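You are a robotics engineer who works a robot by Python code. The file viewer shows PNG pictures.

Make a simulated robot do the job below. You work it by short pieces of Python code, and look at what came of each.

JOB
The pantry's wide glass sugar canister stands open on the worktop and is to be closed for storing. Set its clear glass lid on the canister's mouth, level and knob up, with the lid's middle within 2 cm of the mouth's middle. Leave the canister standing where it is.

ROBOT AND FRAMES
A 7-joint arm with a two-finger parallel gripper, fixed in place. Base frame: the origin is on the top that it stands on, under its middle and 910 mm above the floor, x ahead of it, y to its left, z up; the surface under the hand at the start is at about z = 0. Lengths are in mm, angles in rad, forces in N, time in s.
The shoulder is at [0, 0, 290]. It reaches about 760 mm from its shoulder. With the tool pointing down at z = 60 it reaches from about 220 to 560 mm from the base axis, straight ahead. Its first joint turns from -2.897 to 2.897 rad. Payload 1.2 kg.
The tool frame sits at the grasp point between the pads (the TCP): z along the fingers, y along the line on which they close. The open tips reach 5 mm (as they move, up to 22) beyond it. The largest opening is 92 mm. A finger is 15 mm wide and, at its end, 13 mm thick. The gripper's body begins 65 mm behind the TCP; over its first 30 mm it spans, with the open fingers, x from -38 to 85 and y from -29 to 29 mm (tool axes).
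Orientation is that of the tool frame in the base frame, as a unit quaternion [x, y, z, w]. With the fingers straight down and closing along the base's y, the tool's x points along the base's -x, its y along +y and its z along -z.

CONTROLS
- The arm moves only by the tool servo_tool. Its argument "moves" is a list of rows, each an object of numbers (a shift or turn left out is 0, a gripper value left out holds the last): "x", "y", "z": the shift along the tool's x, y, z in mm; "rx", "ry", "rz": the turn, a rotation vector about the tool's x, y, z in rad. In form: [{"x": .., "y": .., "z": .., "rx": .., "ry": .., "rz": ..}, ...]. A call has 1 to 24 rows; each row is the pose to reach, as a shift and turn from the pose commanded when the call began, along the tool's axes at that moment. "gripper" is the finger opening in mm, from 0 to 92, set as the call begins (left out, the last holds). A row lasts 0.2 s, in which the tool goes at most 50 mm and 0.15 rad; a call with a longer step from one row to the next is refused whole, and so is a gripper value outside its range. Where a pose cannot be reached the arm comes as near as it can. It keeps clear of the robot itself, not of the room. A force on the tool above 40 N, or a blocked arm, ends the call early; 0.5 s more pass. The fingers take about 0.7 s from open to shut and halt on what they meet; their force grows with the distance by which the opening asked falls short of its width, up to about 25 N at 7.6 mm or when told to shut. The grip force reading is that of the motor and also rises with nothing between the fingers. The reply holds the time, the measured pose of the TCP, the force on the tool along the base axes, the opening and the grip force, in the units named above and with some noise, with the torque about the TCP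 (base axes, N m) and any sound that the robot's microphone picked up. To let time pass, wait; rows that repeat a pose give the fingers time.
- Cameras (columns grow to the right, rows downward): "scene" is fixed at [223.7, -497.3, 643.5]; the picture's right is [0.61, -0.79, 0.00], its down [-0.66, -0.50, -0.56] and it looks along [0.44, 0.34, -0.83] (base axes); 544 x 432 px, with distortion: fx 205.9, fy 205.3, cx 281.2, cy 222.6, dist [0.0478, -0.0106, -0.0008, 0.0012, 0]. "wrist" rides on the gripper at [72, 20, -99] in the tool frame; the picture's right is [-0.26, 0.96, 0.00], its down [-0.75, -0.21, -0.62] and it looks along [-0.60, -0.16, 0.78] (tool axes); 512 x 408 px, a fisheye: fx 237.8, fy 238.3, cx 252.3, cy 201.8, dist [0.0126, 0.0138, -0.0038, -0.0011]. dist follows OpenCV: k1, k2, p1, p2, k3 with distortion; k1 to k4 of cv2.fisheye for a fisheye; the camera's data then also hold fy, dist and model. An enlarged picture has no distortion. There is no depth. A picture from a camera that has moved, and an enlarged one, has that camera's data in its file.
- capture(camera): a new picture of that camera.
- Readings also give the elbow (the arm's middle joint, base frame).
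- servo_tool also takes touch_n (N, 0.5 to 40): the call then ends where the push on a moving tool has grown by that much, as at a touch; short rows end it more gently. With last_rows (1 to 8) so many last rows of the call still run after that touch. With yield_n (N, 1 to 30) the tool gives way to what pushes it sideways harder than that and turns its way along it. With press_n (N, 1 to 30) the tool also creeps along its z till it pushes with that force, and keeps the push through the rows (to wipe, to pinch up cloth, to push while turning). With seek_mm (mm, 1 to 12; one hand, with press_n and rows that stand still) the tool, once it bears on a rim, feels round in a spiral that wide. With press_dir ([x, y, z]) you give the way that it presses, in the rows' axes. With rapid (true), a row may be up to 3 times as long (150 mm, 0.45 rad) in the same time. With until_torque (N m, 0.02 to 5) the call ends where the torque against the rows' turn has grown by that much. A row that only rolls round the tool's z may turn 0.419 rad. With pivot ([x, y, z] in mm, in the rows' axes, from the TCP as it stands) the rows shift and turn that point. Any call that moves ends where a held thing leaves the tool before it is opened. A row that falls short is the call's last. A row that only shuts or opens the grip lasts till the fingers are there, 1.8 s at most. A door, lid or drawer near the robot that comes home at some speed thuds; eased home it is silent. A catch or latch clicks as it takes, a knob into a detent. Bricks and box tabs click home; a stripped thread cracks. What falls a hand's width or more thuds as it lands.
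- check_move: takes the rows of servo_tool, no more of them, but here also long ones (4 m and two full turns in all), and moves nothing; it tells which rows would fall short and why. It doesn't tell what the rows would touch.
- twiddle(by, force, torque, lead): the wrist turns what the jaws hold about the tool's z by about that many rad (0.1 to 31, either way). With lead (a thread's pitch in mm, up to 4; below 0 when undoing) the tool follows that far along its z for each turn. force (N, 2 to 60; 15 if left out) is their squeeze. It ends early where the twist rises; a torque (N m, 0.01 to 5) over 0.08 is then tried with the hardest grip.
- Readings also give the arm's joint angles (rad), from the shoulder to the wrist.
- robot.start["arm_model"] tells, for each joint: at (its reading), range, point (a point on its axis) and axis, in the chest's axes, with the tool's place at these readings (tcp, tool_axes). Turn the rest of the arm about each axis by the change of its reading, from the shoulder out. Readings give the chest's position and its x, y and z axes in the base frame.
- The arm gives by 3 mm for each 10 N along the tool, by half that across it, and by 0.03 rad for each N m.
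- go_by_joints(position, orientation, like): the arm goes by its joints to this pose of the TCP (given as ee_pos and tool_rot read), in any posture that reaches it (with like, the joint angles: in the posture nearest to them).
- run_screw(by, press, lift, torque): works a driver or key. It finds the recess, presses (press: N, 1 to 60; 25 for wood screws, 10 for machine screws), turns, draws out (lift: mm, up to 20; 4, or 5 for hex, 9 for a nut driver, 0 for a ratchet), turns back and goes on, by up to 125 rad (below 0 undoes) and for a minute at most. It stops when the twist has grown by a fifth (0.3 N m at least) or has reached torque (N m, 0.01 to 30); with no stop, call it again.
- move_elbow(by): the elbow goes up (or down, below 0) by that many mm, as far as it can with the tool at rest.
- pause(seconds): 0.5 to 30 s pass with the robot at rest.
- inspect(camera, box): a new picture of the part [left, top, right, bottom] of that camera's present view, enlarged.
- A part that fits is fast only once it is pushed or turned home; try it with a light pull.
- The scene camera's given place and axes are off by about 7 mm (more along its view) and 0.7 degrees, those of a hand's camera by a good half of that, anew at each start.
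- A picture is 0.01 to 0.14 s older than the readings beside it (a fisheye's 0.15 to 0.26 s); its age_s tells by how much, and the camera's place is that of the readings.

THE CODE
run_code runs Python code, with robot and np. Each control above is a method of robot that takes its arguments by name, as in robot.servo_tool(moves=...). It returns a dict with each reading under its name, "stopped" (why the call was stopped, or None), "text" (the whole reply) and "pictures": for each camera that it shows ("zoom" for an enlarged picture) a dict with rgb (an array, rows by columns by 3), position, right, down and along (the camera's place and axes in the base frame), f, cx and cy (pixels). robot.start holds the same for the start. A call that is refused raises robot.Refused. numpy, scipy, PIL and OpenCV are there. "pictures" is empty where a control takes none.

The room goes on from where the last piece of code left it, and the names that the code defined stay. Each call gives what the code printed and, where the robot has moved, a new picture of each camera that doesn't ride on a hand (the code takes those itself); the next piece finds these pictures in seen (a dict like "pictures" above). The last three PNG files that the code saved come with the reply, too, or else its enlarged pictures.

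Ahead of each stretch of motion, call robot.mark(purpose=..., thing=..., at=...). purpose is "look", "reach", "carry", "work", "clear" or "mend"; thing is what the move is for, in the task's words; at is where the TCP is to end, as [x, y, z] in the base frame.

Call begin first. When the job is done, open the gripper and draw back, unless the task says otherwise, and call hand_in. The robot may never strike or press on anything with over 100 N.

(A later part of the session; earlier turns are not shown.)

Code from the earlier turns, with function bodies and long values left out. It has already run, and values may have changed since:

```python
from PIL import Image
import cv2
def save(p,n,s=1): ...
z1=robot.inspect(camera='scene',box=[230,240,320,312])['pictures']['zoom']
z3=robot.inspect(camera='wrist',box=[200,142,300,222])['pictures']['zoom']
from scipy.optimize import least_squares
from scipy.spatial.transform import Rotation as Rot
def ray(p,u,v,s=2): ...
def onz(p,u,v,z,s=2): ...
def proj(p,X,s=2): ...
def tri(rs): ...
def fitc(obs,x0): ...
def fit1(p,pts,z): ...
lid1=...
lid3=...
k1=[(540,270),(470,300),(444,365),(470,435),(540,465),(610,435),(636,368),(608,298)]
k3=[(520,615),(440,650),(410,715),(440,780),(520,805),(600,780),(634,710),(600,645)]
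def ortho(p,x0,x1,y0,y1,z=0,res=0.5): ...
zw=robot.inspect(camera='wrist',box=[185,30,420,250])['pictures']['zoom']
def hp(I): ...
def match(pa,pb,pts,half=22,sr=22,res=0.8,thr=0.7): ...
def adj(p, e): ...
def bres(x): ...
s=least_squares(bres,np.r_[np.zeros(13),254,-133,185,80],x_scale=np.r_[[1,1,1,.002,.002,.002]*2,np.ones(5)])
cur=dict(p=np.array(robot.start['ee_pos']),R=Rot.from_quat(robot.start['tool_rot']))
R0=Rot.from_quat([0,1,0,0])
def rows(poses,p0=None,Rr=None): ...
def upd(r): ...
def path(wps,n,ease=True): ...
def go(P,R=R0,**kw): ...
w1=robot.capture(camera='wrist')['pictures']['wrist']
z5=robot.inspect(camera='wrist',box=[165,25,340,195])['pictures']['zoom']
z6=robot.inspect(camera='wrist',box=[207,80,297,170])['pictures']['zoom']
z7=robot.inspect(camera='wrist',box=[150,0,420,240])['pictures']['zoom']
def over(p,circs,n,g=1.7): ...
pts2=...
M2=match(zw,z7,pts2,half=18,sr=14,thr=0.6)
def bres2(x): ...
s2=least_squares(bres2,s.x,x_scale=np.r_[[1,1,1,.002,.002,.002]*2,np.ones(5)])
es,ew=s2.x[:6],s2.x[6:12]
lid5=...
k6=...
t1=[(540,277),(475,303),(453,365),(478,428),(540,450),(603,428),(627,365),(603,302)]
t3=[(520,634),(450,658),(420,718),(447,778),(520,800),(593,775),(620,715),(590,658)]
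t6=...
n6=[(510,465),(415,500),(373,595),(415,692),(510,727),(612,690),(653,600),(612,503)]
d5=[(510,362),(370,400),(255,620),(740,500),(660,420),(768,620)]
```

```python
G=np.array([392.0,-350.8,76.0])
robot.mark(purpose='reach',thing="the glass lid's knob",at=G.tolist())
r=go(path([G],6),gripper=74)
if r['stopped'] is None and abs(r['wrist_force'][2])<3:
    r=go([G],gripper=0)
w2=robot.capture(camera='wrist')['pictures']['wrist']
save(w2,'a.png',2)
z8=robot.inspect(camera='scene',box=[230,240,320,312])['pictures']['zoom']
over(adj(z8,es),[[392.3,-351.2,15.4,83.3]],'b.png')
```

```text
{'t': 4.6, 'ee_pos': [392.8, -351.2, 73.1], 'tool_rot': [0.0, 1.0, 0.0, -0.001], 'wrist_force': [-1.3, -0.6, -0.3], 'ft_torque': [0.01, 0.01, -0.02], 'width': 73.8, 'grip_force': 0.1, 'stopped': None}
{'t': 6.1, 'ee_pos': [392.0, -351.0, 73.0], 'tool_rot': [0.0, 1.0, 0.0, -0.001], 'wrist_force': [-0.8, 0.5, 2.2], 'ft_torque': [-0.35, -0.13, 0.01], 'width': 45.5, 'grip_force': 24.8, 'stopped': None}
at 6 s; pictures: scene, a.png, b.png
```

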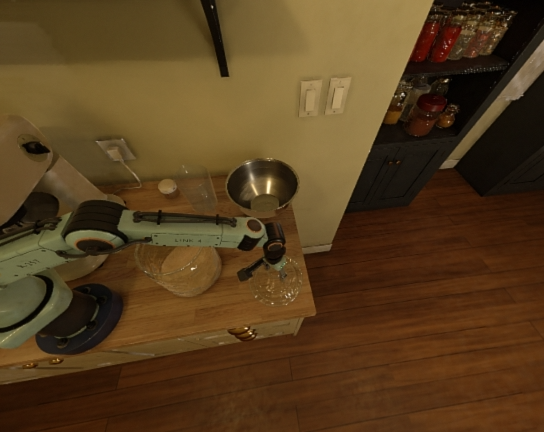

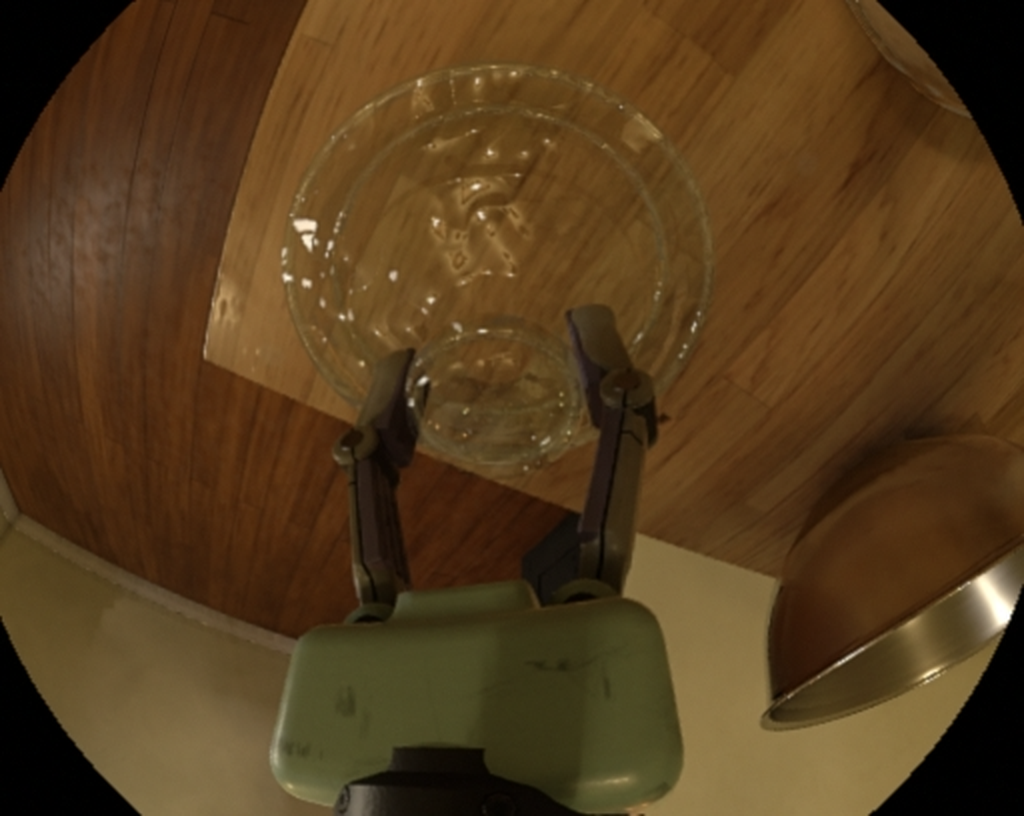

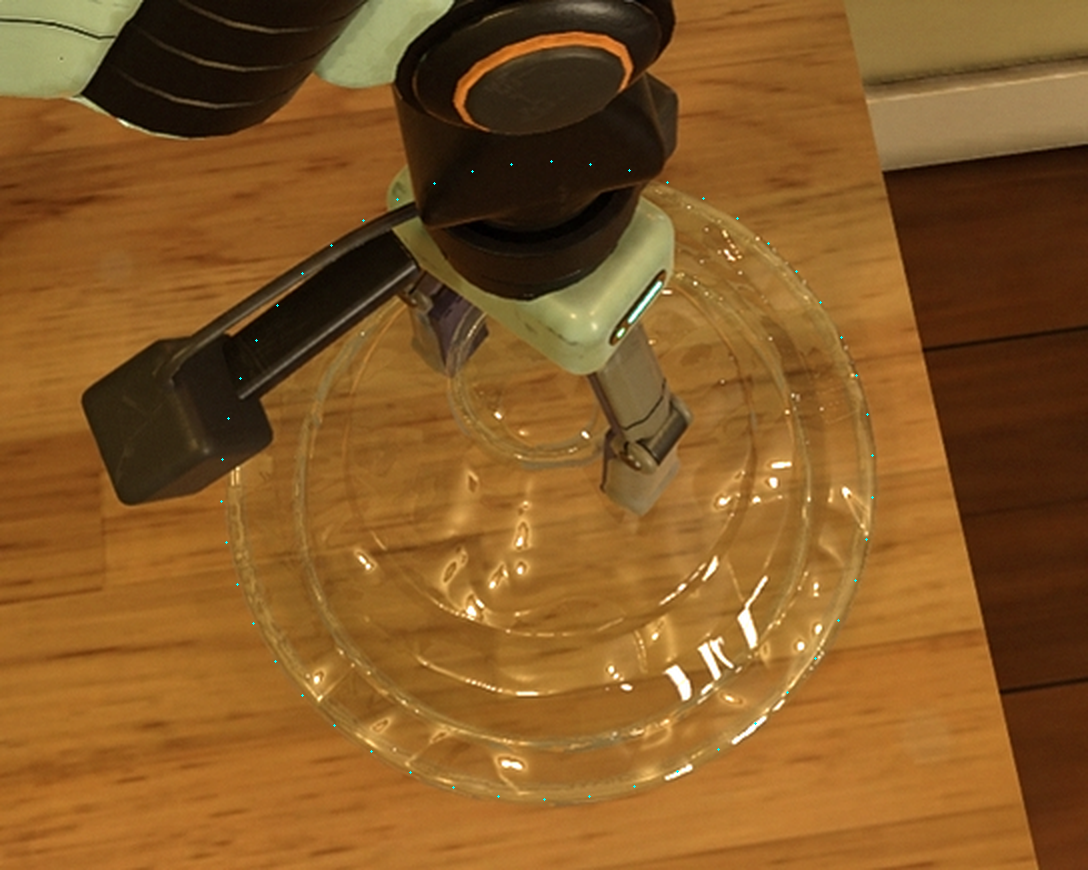

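```python
z9=robot.inspect(camera='wrist',box=[130,20,370,250])['pictures']['zoom']
robot.mark(purpose='carry',thing="the glass lid",at=[260.4,-124.4,238])
r=go(path([[392,-350.8,115]],4))
z10=robot.inspect(camera='wrist',box=[130,20,370,250])['pictures']['zoom']
over(adj(z9,ew),[[392.3,-351.2,15.4,83.3]],'a.png')
e=np.array(r['ee_pos'])
over(adj(z10,ew),[[e[0]+.3,e[1]-.2,e[2]-57.6,83.3]],'b.png')
```

```text
{'t': 8.1, 'ee_pos': [392.9, -349.6, 114.5], 'tool_rot': [-0.001, 1.0, 0.0, 0.0], 'wrist_force': [0.4, -0.1, 1.2], 'ft_torque': [-0.01, 0.01, 0.0], 'width': 0.1, 'grip_force': 20.0, 'stopped': 'stopped in row 4: the held thing left the tool; the commanded pose is now the measured one'}
at 8 s; pictures: scene, a.png, b.png
```

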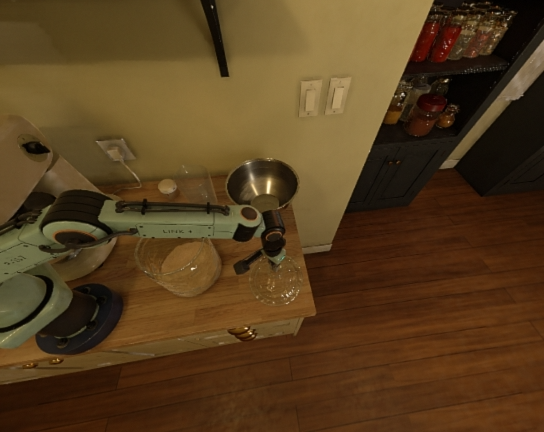

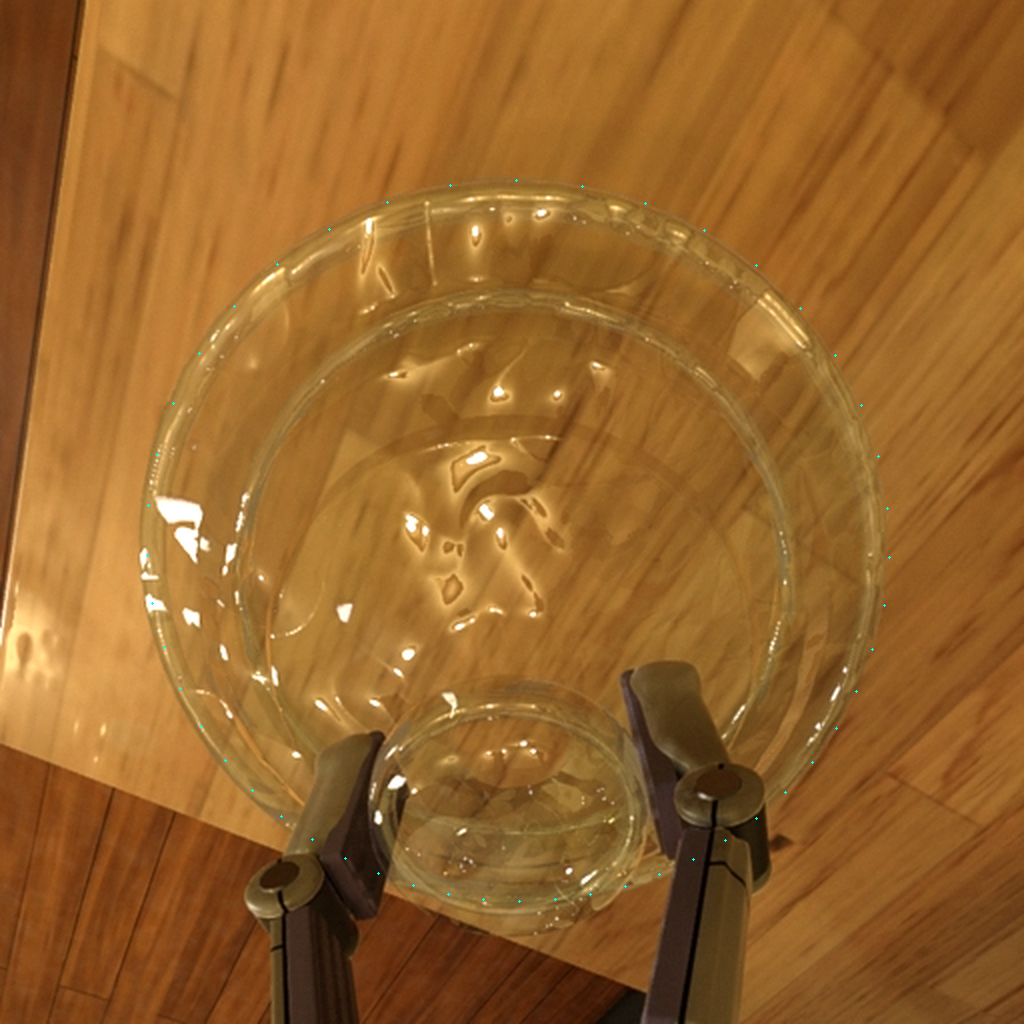

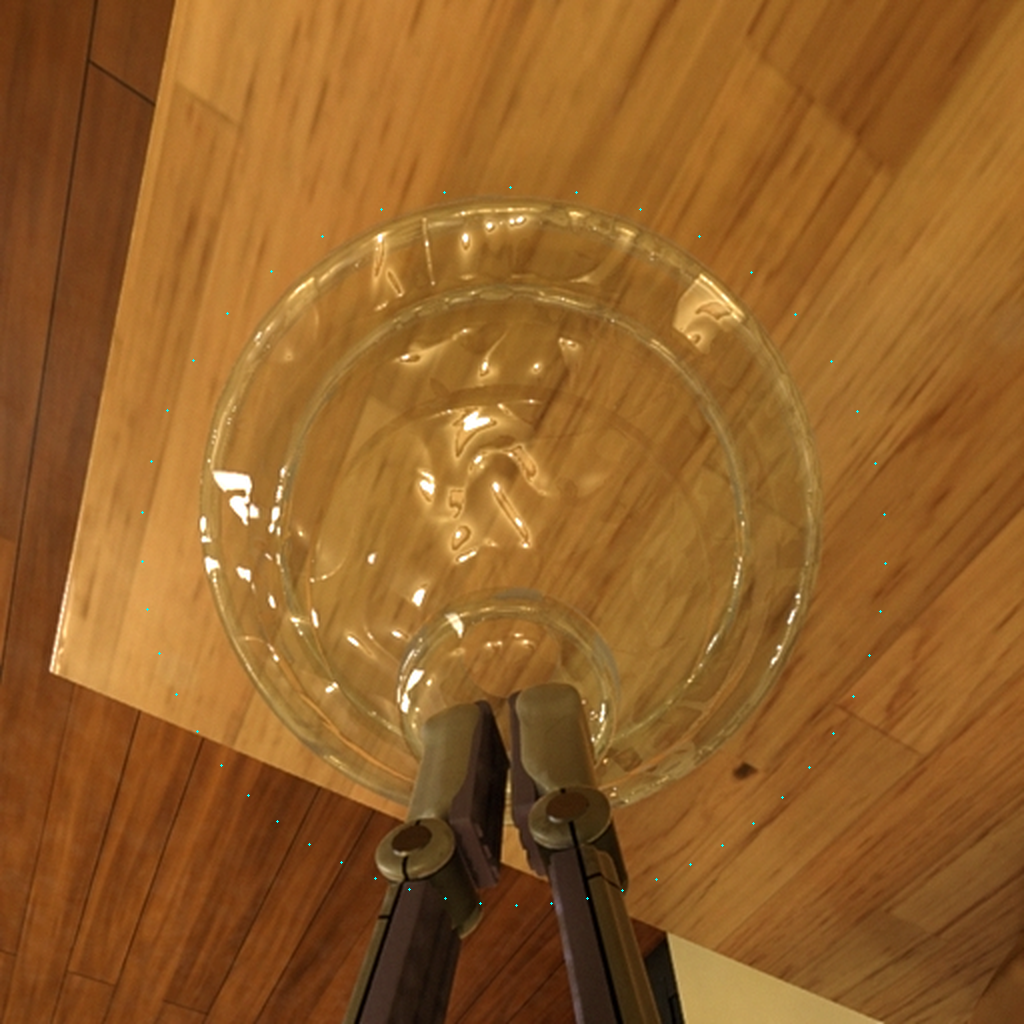

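```python
print(r['text'])
z11=robot.inspect(camera='scene',box=[230,240,320,312])['pictures']['zoom']
over(adj(z11,es),[[392.3,-351.2,15.4,83.3]],'a.png')
z12=robot.inspect(camera='wrist',box=[195,140,305,250])['pictures']['zoom']
over(z12,[],'b.png',2.2)
def ony(p,u,v,y):
    o,d=ray(p,u,v); return o+d*(y-o[1])/d[1]
q=adj(z9,ew)
for n,(u,v),sy in [('Ltip near',(381,733),-1),('Ltip far',(407,795),-1),('Ltop far',(376,915),-1),('Ltop near',(350,850),-1),('Rtip near',(622,672),1),('Rtop far',(665,857),1)]:
    print(n,ony(q,u,v,-351+sy*22.75))
I=np.clip(z9['rgb']*2.2,0,255).astype(np.uint8)[310:490,110:400]
Image.fromarray(I).resize((290*4,180*4),Image.LANCZOS).save('c.png')
```

```text
t: 8.1
ee_pos: [392.9, -349.6, 114.5]
tool_rot: [-0.001, 1.0, 0.0, 0.0]
wrist_force: [0.4, -0.1, 1.2]
ft_torque: [-0.01, 0.01, 0.0]
width: 0.1
grip_force: 20.0
joint angles: [0.723, 1.082, -0.026, 0.937, -0.058, 1.121, -0.684]
elbow: [202.6, -179.2, 402.0]
joints allow a turn about the tool's z of: [4.887, -3.316]
chest position: [-0.3, -0.7, 290.1]
chest axes: [[1.0, 0.0, 0.0], [0.0, 1.0, 0.0], [0.0, 0.0, 1.0]]
stopped in row 4: the held thing left the tool; the commanded pose is now the measured one
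Ltip near [ 381.3 -373.8   60.6]
Ltip far [ 395.1 -373.8   61.7]
Ltop far [ 393.4 -373.8   95.2]
Ltop near [ 382.  -373.8   92.4]
Rtip near [ 442.4 -328.2  -55. ]
Rtop far [ 397.4 -328.2   90.2]
at 8 s; pictures: a.png, b.png, c.png
```

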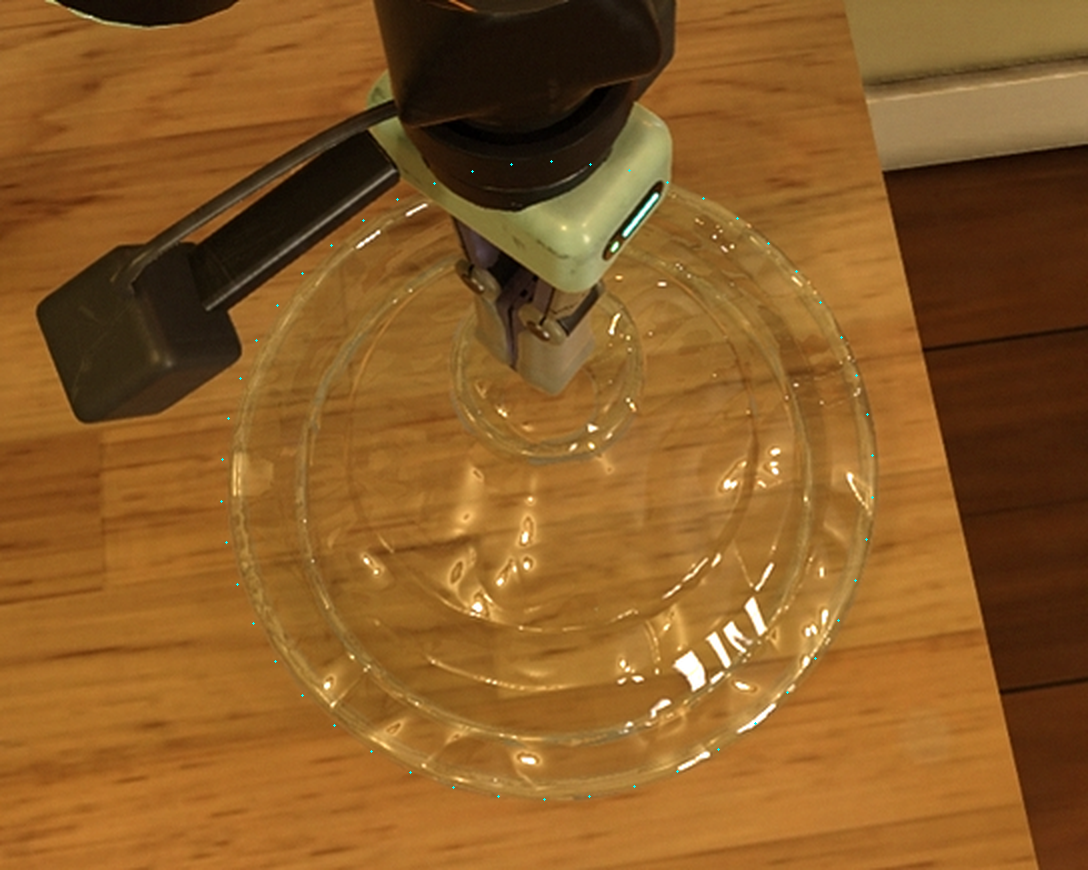

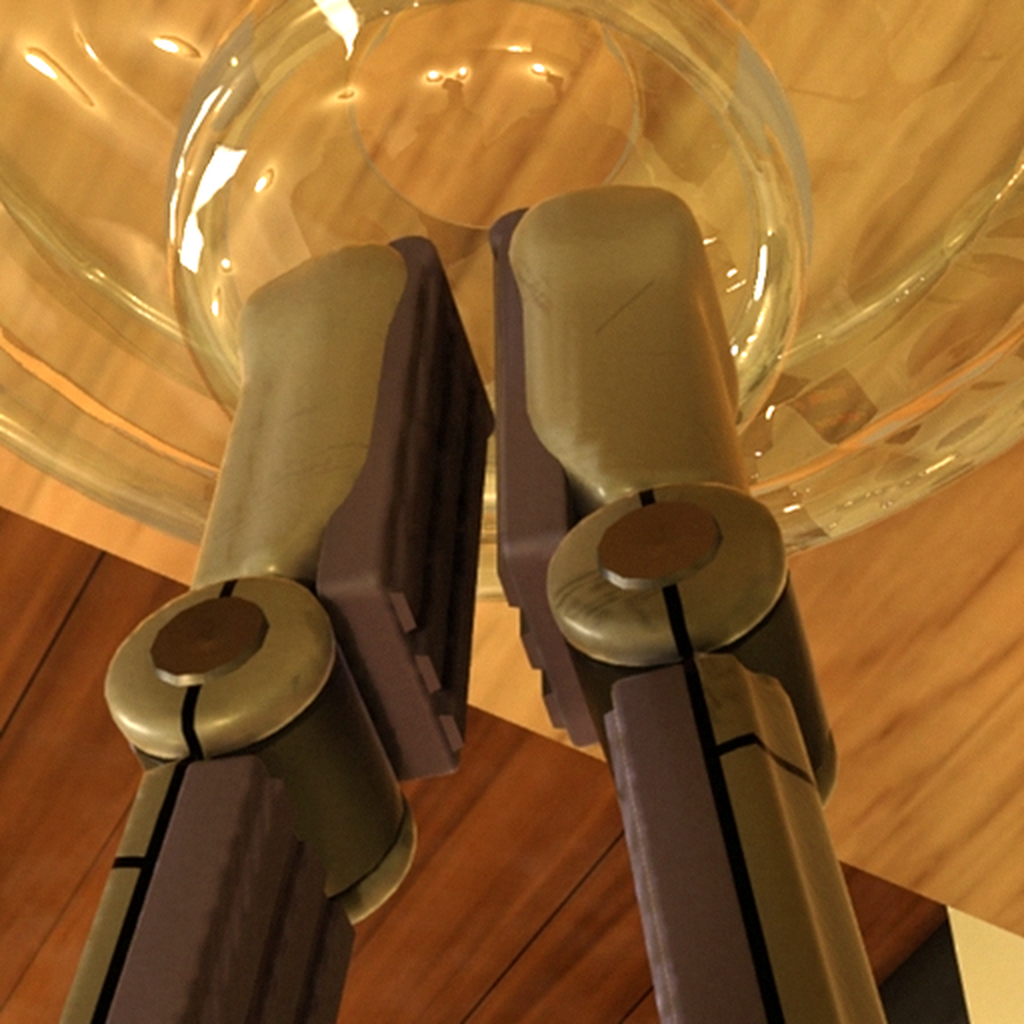

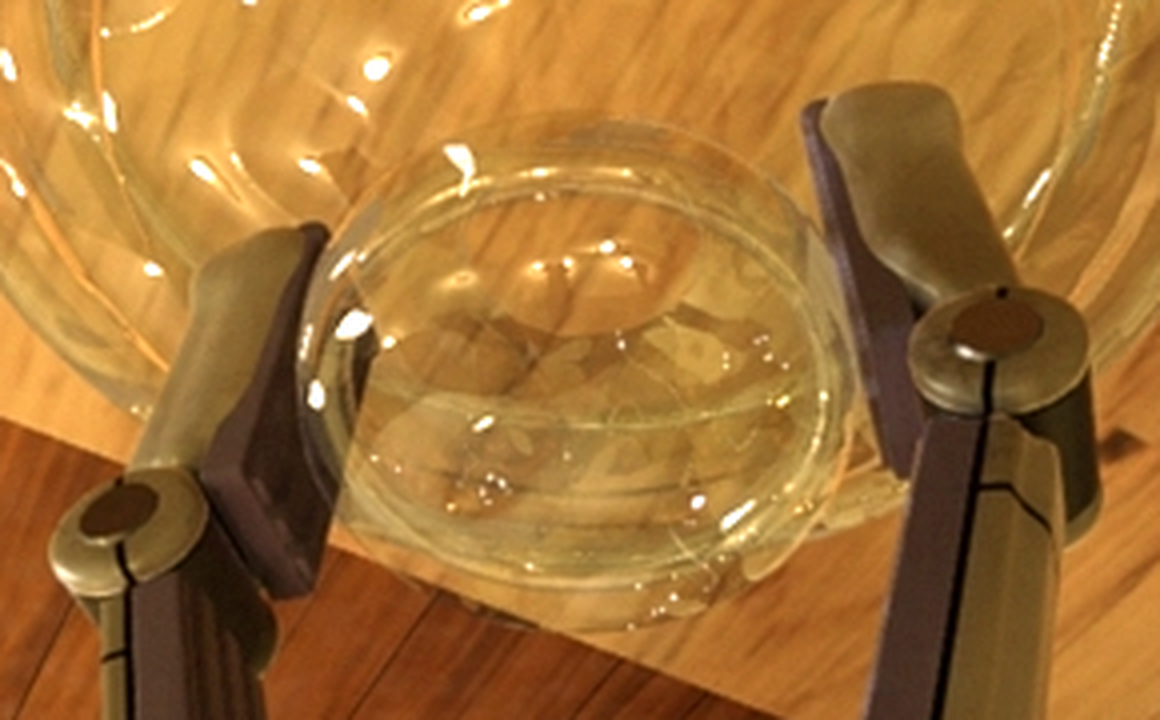

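```python
def onx(p,u,v,x):
    o,d=ray(p,u,v); return o+d*(x-o[0])/d[0]
for nm,e_ in (('adj',ew),('raw',np.zeros(6))):
    print(nm)
    q=adj(z12,e_); T=np.array(r['ee_pos'])
    for n,(u,v),sx in [('Ltip near',(430,240),-7.5),('Ltip far',(494,420),7.5),('Ltop near',(395,585),-7.5),('Ltop far',(460,768),7.5),('Ltop near back',(322,590),-7.5),('Rtip near',(494,225),-7.5),('Rtop near',(500,555),-7.5),('Rtop far',(575,745),7.5),('Lpin',(210,635),-10),('Rpin',(660,540),-10),('Lprox',(265,765),-7.5),('Rprox',(613,688),-7.5)]:
        print('  ',n,onx(q,u,v,T[0]+sx)-T)
    q=adj(z9,e_); T=np.array([392,-351,73.])
    for n,(u,v),sx in [('Ltip near',(328,228),-7.5),('Ltip far',(374,350),7.5),('Ltop near',(247,478),-7.5),('Ltop far',(312,592),7.5),('Rtip near',(803,108),-7.5),('Rtop far',(895,477),7.5),('Lpin',(118,510),-10),('Rpin',(997,326),-10),('Lprox',(180,590),-7.5),('Rprox',(918,420),-7.5)]:
        print('  g',n,onx(q,220+u/2,620+v/2,T[0]+sx)-T)
z13=robot.inspect(camera='wrist',box=[205,90,300,185])['pictures']['zoom']
def enh(p,n,s=2):
    I=p['rgb'].astype(np.float32); B=cv2.GaussianBlur(I,(0,0),12)
    J=np.clip(128+(I/(B+2)-1)*420,0,255).astype(np.uint8)
    Image.fromarray(J).resize((J.shape[1]*s,J.shape[0]*s),Image.LANCZOS).save(n)
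enh(z13,'a.png'); enh(z3,'b.png'); enh(z9,'c.png')
```

```text
adj
   Ltip near [ -7.5  -2.7 -23.2]
   Ltip far [  7.5  -2.5 -23.1]
   Ltop near [-7.5 -3.1 13.2]
   Ltop far [ 7.5 -3.8 11.9]
   Ltop near back [-7.5 -7.2 12.3]
   Rtip near [ -7.5   1.7 -23.2]
   Rtop near [-7.5  2.7 12.5]
   Rtop far [ 7.5  3.1 11.9]
   Lpin [-10.  -12.1  17.5]
   Rpin [-10.   11.8  17.3]
   Lprox [-7.5 -9.1 25.4]
   Rprox [-7.5  8.6 24.8]
  g Ltip near [ -7.5 -24.3 -17.7]
  g Ltip far [  7.5 -25.3 -17.9]
  g Ltop near [ -7.5 -25.2  18. ]
  g Ltop far [  7.5 -26.3  15.9]
  g Rtip near [ -7.5  22.  -19.4]
  g Rtop far [ 7.5 23.1 15.4]
  g Lpin [-10.  -33.7  21.9]
  g Rpin [-10.   31.6  21.4]
  g Lprox [ -7.5 -28.   29.2]
  g Rprox [-7.5 25.1 26.5]
raw
   Ltip near [ -7.5  -2.5 -21.4]
   Ltip far [  7.5  -2.6 -22.2]
   Ltop near [-7.5 -3.1 13.4]
   Ltop far [ 7.5 -4.1 11.6]
   Ltop near back [-7.5 -7.1 12.5]
   Rtip near [ -7.5   1.7 -21.4]
   Rtop near [-7.5  2.5 12.8]
   Rtop far [ 7.5  2.6 11.5]
   Lpin [-10.  -11.7  17.6]
   Rpin [-10.   11.2  17.6]
   Lprox [-7.5 -8.9 25.1]
   Rprox [-7.5  8.1 24.6]
  g Ltip near [ -7.5 -23.4 -16.3]
  g Ltip far [  7.5 -24.7 -17.3]
  g Ltop near [ -7.5 -24.4  17.9]
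  g Ltop far [  7.5 -25.8  15.3]
  g Rtip near [ -7.5  21.  -17.4]
  g Rtop far [ 7.5 21.9 15.2]
  g Lpin [-10.  -32.6  21.7]
  g Rpin [-10.   30.1  21.9]
  g Lprox [ -7.5 -27.2  28.6]
  g Rprox [-7.5 23.8 26.5]
at 8 s; pictures: a.png, b.png, c.png
```

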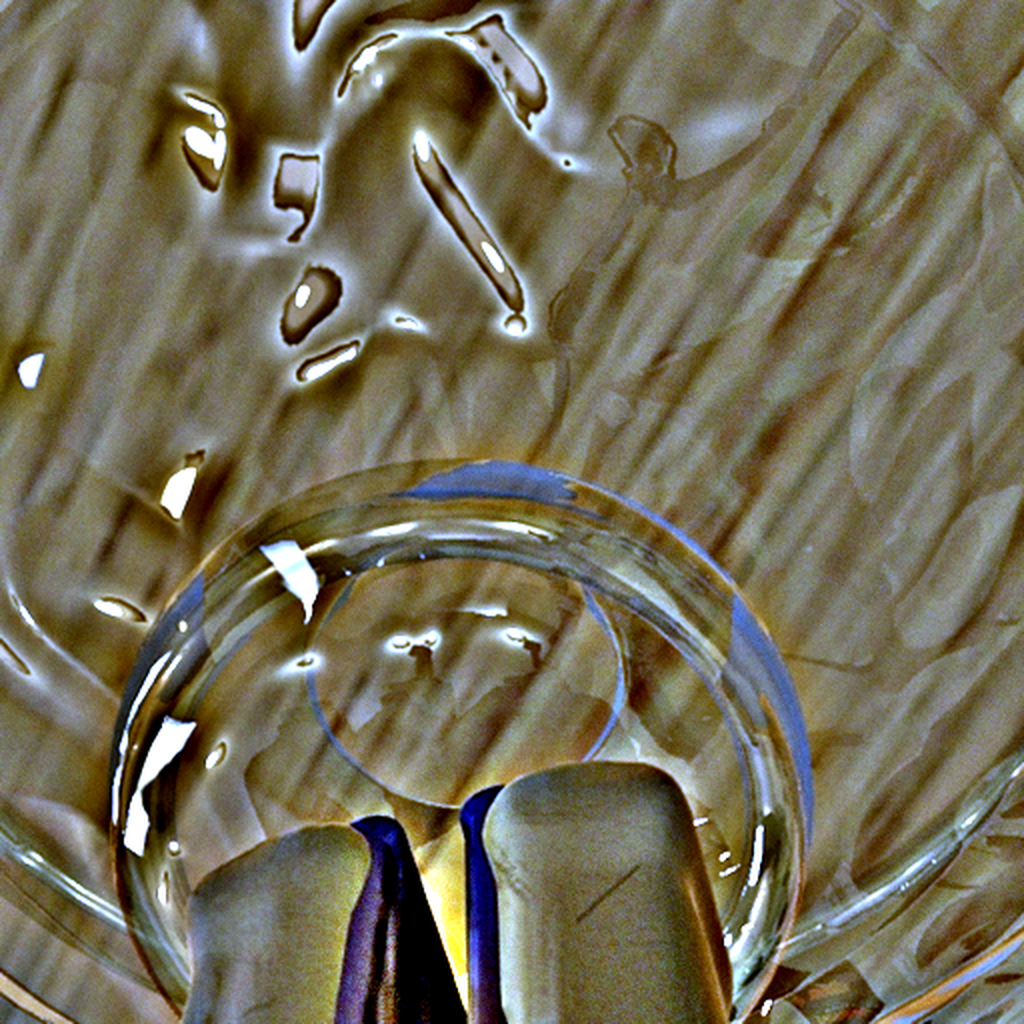

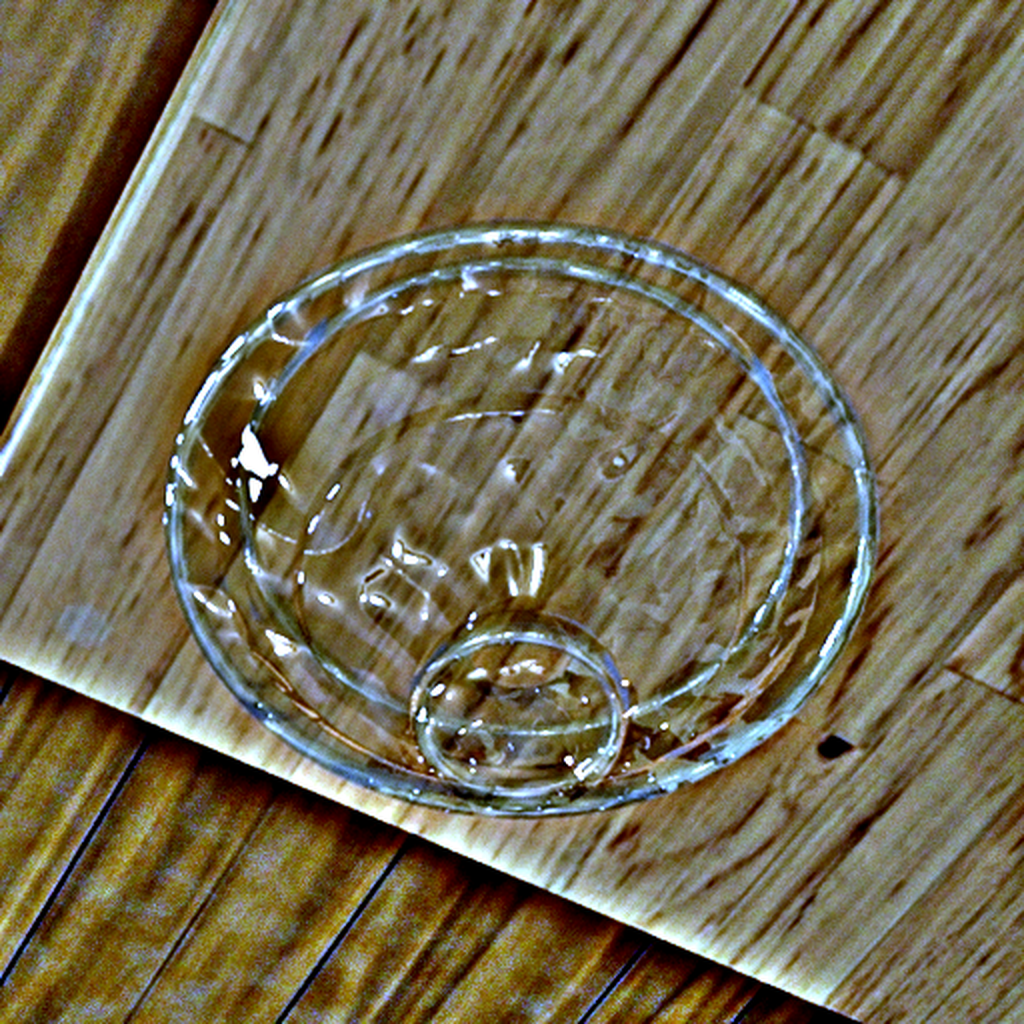

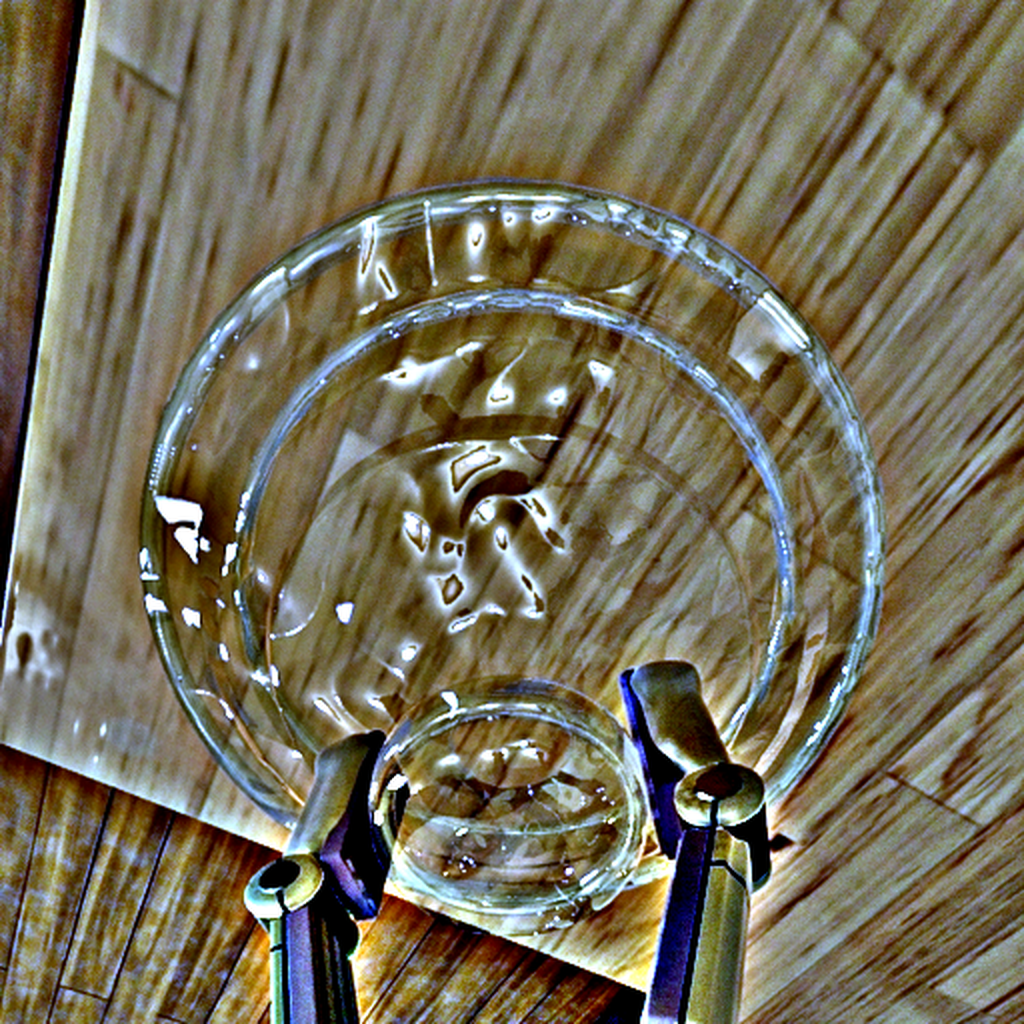

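```python
lid10=[(510,197),(400,215),(290,285),(222,400),(199,520),(222,630),(275,720),(350,782),(660,787),(750,710),(800,620),(823,510),(800,395),(735,290),(625,217)]
c,_=fit1(adj(z10,ew),lid10,15.4); print(c,_)
lid9=[(510,180),(385,202),(270,268),(180,385),(140,540),(160,665),(222,765),(790,785),(850,690),(886,545),(855,405),(755,270),(640,205)]
print(fit1(adj(z9,ew),lid9,15.4))
G=np.array([c[0],c[1],68.0])
robot.mark(purpose='mend',thing="the glass lid's knob",at=G.tolist())
r=go([[c[0],c[1],113],[c[0],c[1],111],[c[0],c[1],108],[c[0],c[1],104]],gripper=66)
if r['width']>60:
    r=go(path([G],6,ease=False),touch_n=3)
z14=robot.inspect(camera='wrist',box=[130,20,370,250])['pictures']['zoom']
over(adj(z14,ew),[[c[0],c[1],15.4,83.3],[c[0],c[1],80.3,21.6]],'a.png')
```

```text
[ 394.1 -351.9   84.4] 0.72
(array([ 392.5, -352.6,   83.7]), 0.39)
{'t': 9.3, 'ee_pos': [394.7, -353.3, 102.1], 'tool_rot': [0.0, 1.0, 0.0, 0.0], 'wrist_force': [-0.3, -0.2, -1.4], 'ft_torque': [0.0, 0.01, -0.02], 'width': 65.5, 'grip_force': 0.1, 'stopped': None}
{'t': 11.2, 'ee_pos': [395.0, -352.7, 67.3], 'tool_rot': [0.0, 1.0, 0.0, 0.0], 'wrist_force': [0.2, -0.1, -0.2], 'ft_torque': [0.02, -0.04, -0.01], 'width': 65.5, 'grip_force': 0.1, 'stopped': None}
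at 11 s; pictures: scene, a.png
```

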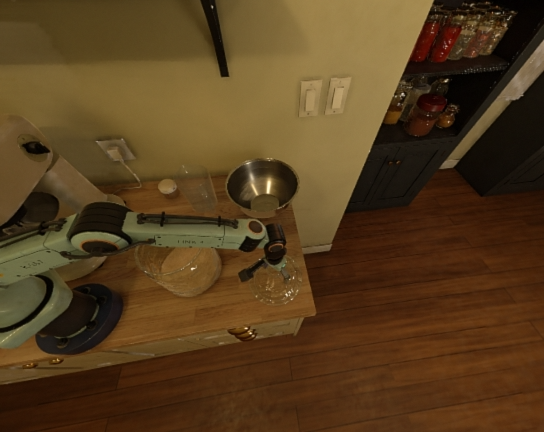

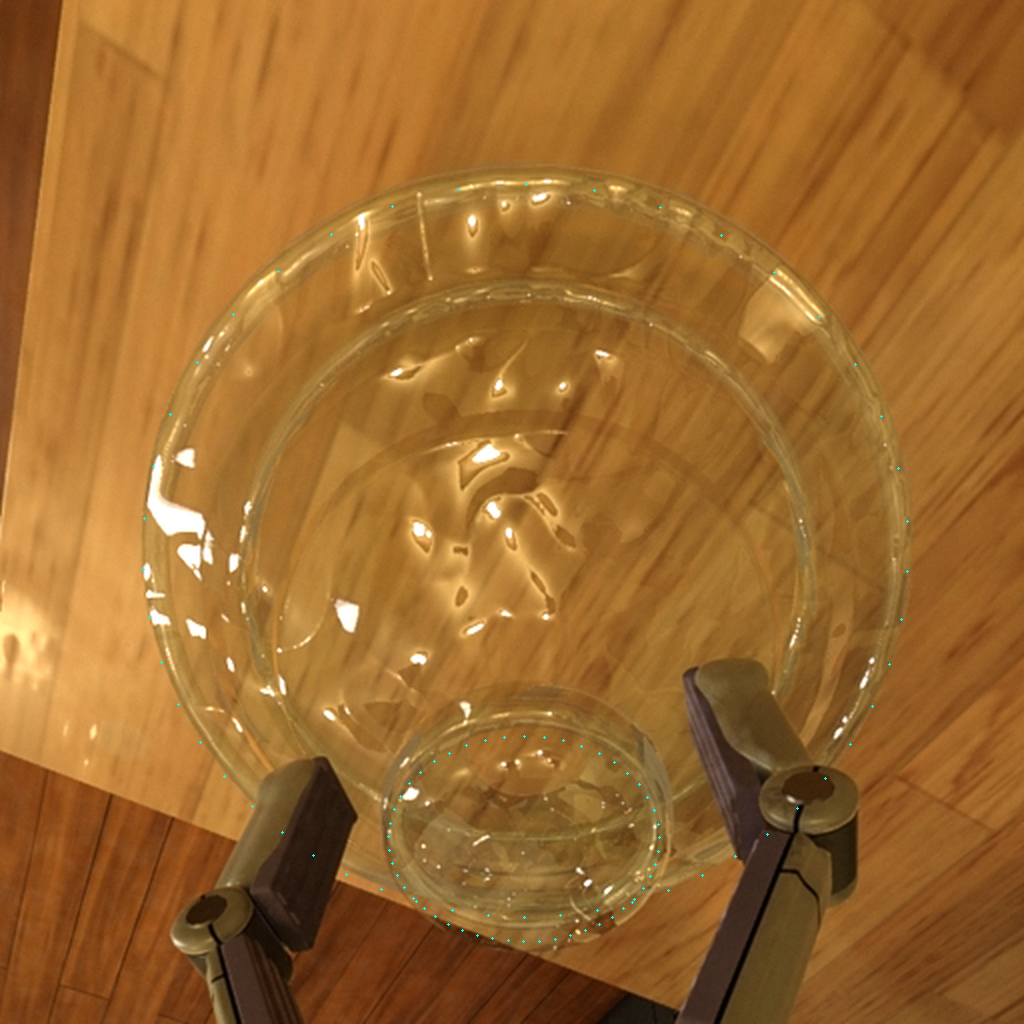

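```python
z15=robot.inspect(camera='wrist',box=[130,20,370,250])['pictures']['zoom']
print(z14['position'],z15['position'],z15['age_s'],z9['position'],z10['position'])
pts3=[(300,-280),(330,-260),(370,-245),(410,-235),(440,-250),(285,-320),(290,-370)]
for nm,p in (('z9',z9),('z10',z10),('z14',z14),('z15',z15)):
    m=match(adj(z7,ew),adj(p,ew),pts3,half=12,sr=8,thr=0.6)
    print(nm,len(m),np.mean([k[2:4] for k in m],0),np.std([k[2:4] for k in m],0))
over(adj(z15,ew),[[c[0],c[1],15.4,83.3],[c[0],c[1],80.3,21.6]],'a.png')
z16=robot.inspect(camera='scene',box=[230,240,320,312])['pictures']['zoom']
over(adj(z16,es),[[c[0],c[1],15.4,83.3]],'b.png')
```

```text
[ 321.5 -332.7  166. ] [ 321.5 -332.7  166. ] 0.186 [ 321.2 -330.8  172.5] [ 321.1 -328.   212.6]
z9 2 [0.4 0.4] [0.1 0.1]
z10 5 [0.7 1.5] [0.3 1.2]
numpy/_core/fromnumeric.py:3860: RuntimeWarning: Mean of empty slice.
  return _methods._mean(a, axis=axis, dtype=dtype,
numpy/_core/_methods.py:144: RuntimeWarning: invalid value encountered in scalar divide
  ret = ret.dtype.type(ret / rcount)
numpy/_core/_methods.py:222: RuntimeWarning: Degrees of freedom <= 0 for slice
  ret = _var(a, axis=axis, dtype=dtype, out=out, ddof=ddof,
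numpy/_core/_methods.py:180: RuntimeWarning: invalid value encountered in divide
  arrmean = um.true_divide(arrmean, div, out=arrmean,
numpy/_core/_methods.py:214: RuntimeWarning: invalid value encountered in scalar divide
  ret = ret.dtype.type(ret / rcount)
z14 0 nan nan
z15 1 [ 4.  -7.2] [0. 0.]
at 11 s; pictures: a.png, b.png
```

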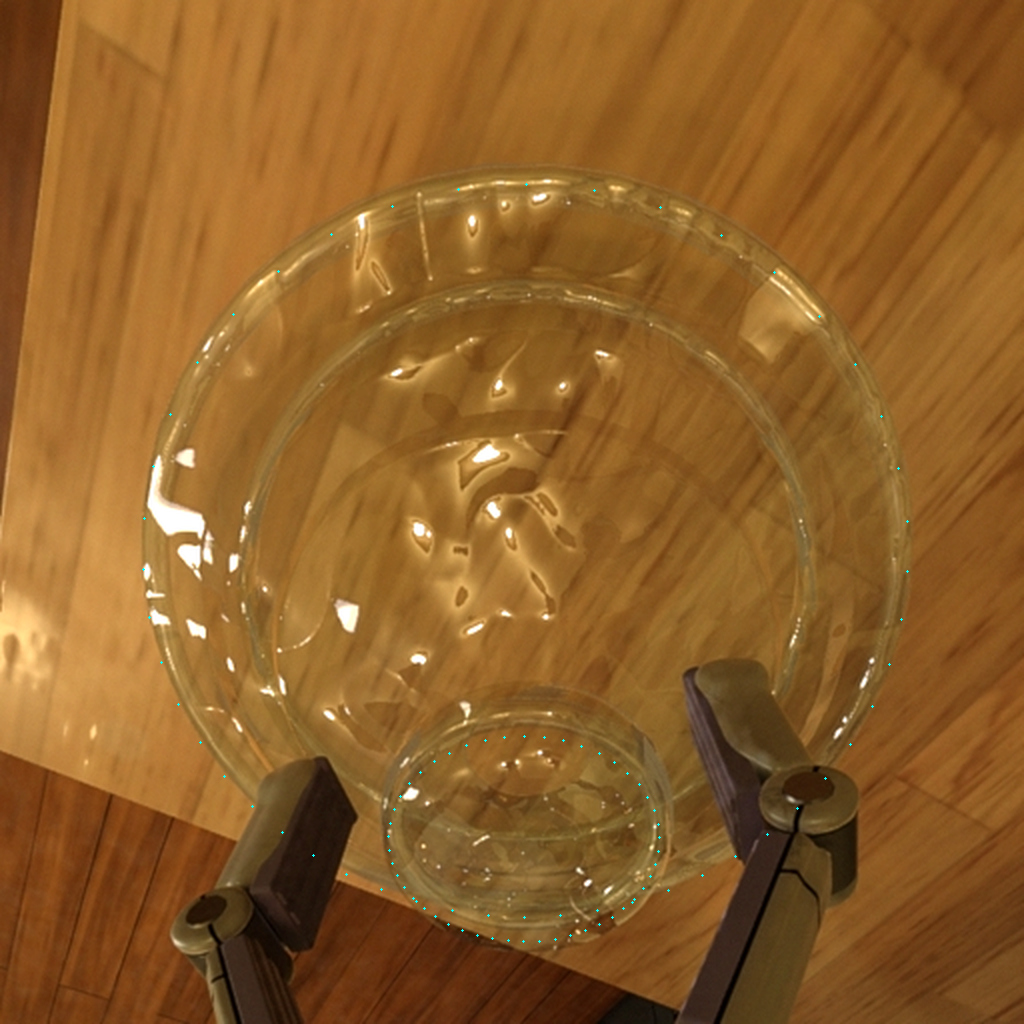

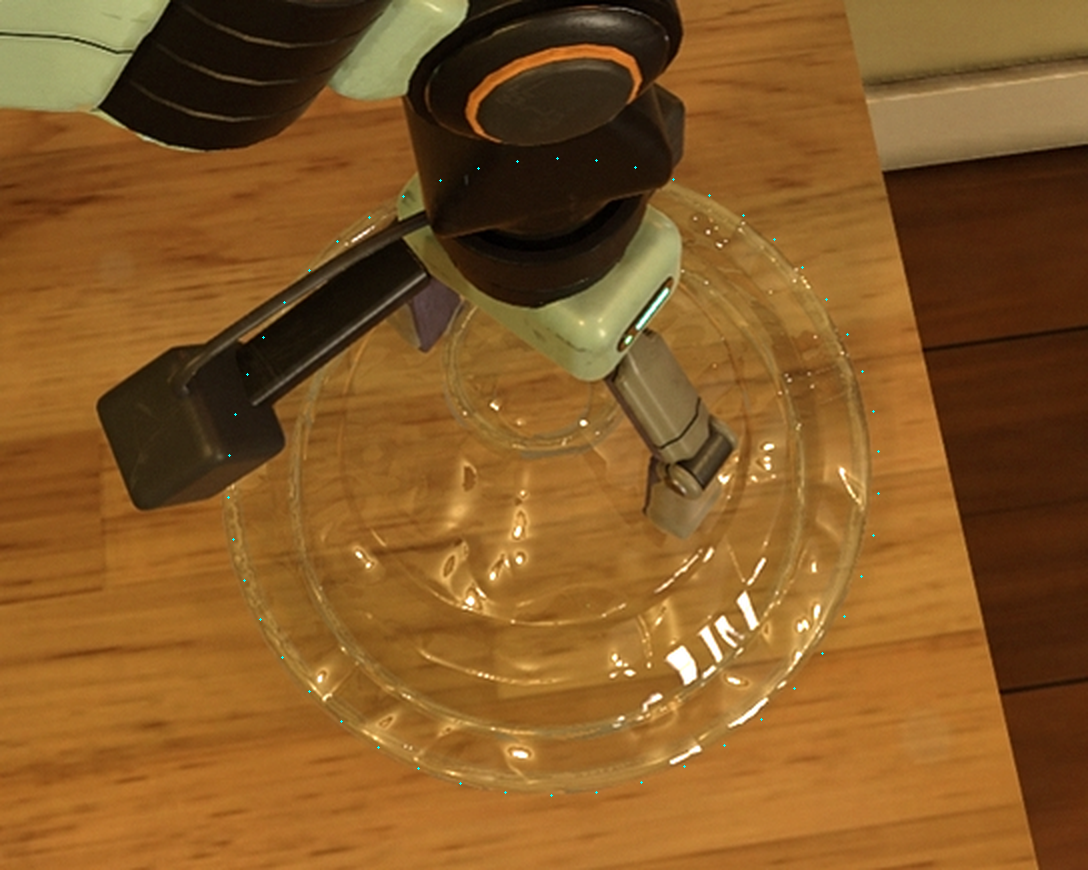

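```python
def rel(p):
    q=dict(p); q['position']=np.array([-72,20,99.]); return adj(q,ew)
lid15=[(530,164),(400,185),(275,255),(185,370),(141,530),(158,665),(225,775),(840,755),(885,670),(911,540),(880,390),(780,255),(660,190)]
t15=[(528,712),(450,732),(398,785),(389,835),(412,885),(470,920),(530,928),(600,915),(648,870),(660,820),(635,760),(590,725)]
t9=[(512,705),(440,724),(390,770),(381,820),(400,868),(455,900),(512,908),(580,895),(625,855),(636,808),(612,750),(570,718)]
for nm,p,l,t in (('z15',z15,lid15,t15),('z9',z9,lid9,t9)):
    for z in (-50,-54,-58): print(nm,'lid',z,fit1(rel(p),l,z))
    for z in (14,10,6): print(nm,'top',z,fit1(rel(p),t,z))
for z in (-94,-98,-102): print('z10 lid',z,fit1(rel(z10),lid10,z))
for z in (-130,-134,-138): print('z5 lid',z,fit1(rel(z5),lid5,z))
for z in (-66,-70,-74): print('z6 top',z,fit1(rel(z6),t6,z))
```

```text
z15 lid -50 (array([-2.1,  1.4, 82.6]), 0.35)
z15 lid -54 (array([-0.2,  0.8, 84.8]), 0.36)
z15 lid -58 (array([ 1.7,  0.3, 87. ]), 0.37)
z15 top 14 (array([-3.1,  2. , 21.5]), 0.35)
z15 top 10 (array([ 0.1,  1.1, 22.5]), 0.37)
z15 top 6 (array([ 3.4,  0.3, 23.5]), 0.38)
z9 lid -50 (array([-4.4, -0.7, 79.4]), 0.37)
z9 lid -54 (array([-2.6, -1.2, 81.5]), 0.38)
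z9 lid -58 (array([-0.7, -1.8, 83.6]), 0.39)
z9 top 14 (array([-7. ,  0.5, 19.7]), 0.32)
z9 top 10 (array([-4. , -0.5, 20.6]), 0.33)
z9 top 6 (array([-0.9, -1.4, 21.5]), 0.35)
z10 lid -94 (array([-0.6, -3.4, 82.7]), 0.7)
z10 lid -98 (array([ 0.9, -3.9, 84.4]), 0.71)
z10 lid -102 (array([ 2.4, -4.4, 86. ]), 0.73)
z5 lid -130 (array([-1.6,  0.4, 82.4]), 0.17)
z5 lid -134 (array([-0.4,  0.1, 83.8]), 0.18)
z5 lid -138 (array([ 0.9, -0.3, 85.2]), 0.18)
z6 top -66 (array([-2.4,  0.9, 21.4]), 0.23)
z6 top -70 (array([-0.7,  0.4, 21.9]), 0.23)
z6 top -74 (array([ 1. , -0.1, 22.4]), 0.24)
at 11 s; pictures: none, as the robot has not moved
```

```python
np.set_printoptions(precision=2,suppress=True)
G=cur['p']+[-1.3,1.0,0]
robot.mark(purpose='mend',thing="the glass lid's knob",at=G.tolist())
r=go([G,G,G,G],gripper=0)
print(r['text'])
z17=robot.inspect(camera='wrist',box=[130,20,370,250])['pictures']['zoom']
over(rel(z17),[[0,0,-52,83.5],[0,0,13,21.7]],'a.png')
```

```text
{'t': 12.4, 'ee_pos': [393.9, -351.7, 67.8], 'tool_rot': [0.0, 1.0, 0.0, 0.0], 'wrist_force': [-1.0, 1.6, 2.4], 'ft_torque': [-0.54, -0.17, 0.03], 'width': 44.9, 'grip_force': 24.9, 'stopped': None}
t: 12.4
ee_pos: [393.9, -351.7, 67.8]
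tool_rot: [0.0, 1.0, 0.0, 0.0]
wrist_force: [-1.0, 1.6, 2.4]
mean force: [0.7, 1.0, 1.78]
ft_torque: [-0.54, -0.17, 0.03]
width: 44.9
grip_force: 24.9
joint angles: [0.723, 1.175, -0.03, 0.925, -0.059, 1.04, -0.682]
elbow: [208.9, -185.1, 373.1]
joints allow a turn about the tool's z of: [4.887, -3.316]
chest position: [-0.3, -0.7, 290.1]
chest axes: [[1.0, 0.0, 0.0], [0.0, 1.0, 0.0], [0.0, 0.0, 1.0]]
at 12 s; pictures: scene, a.png
```

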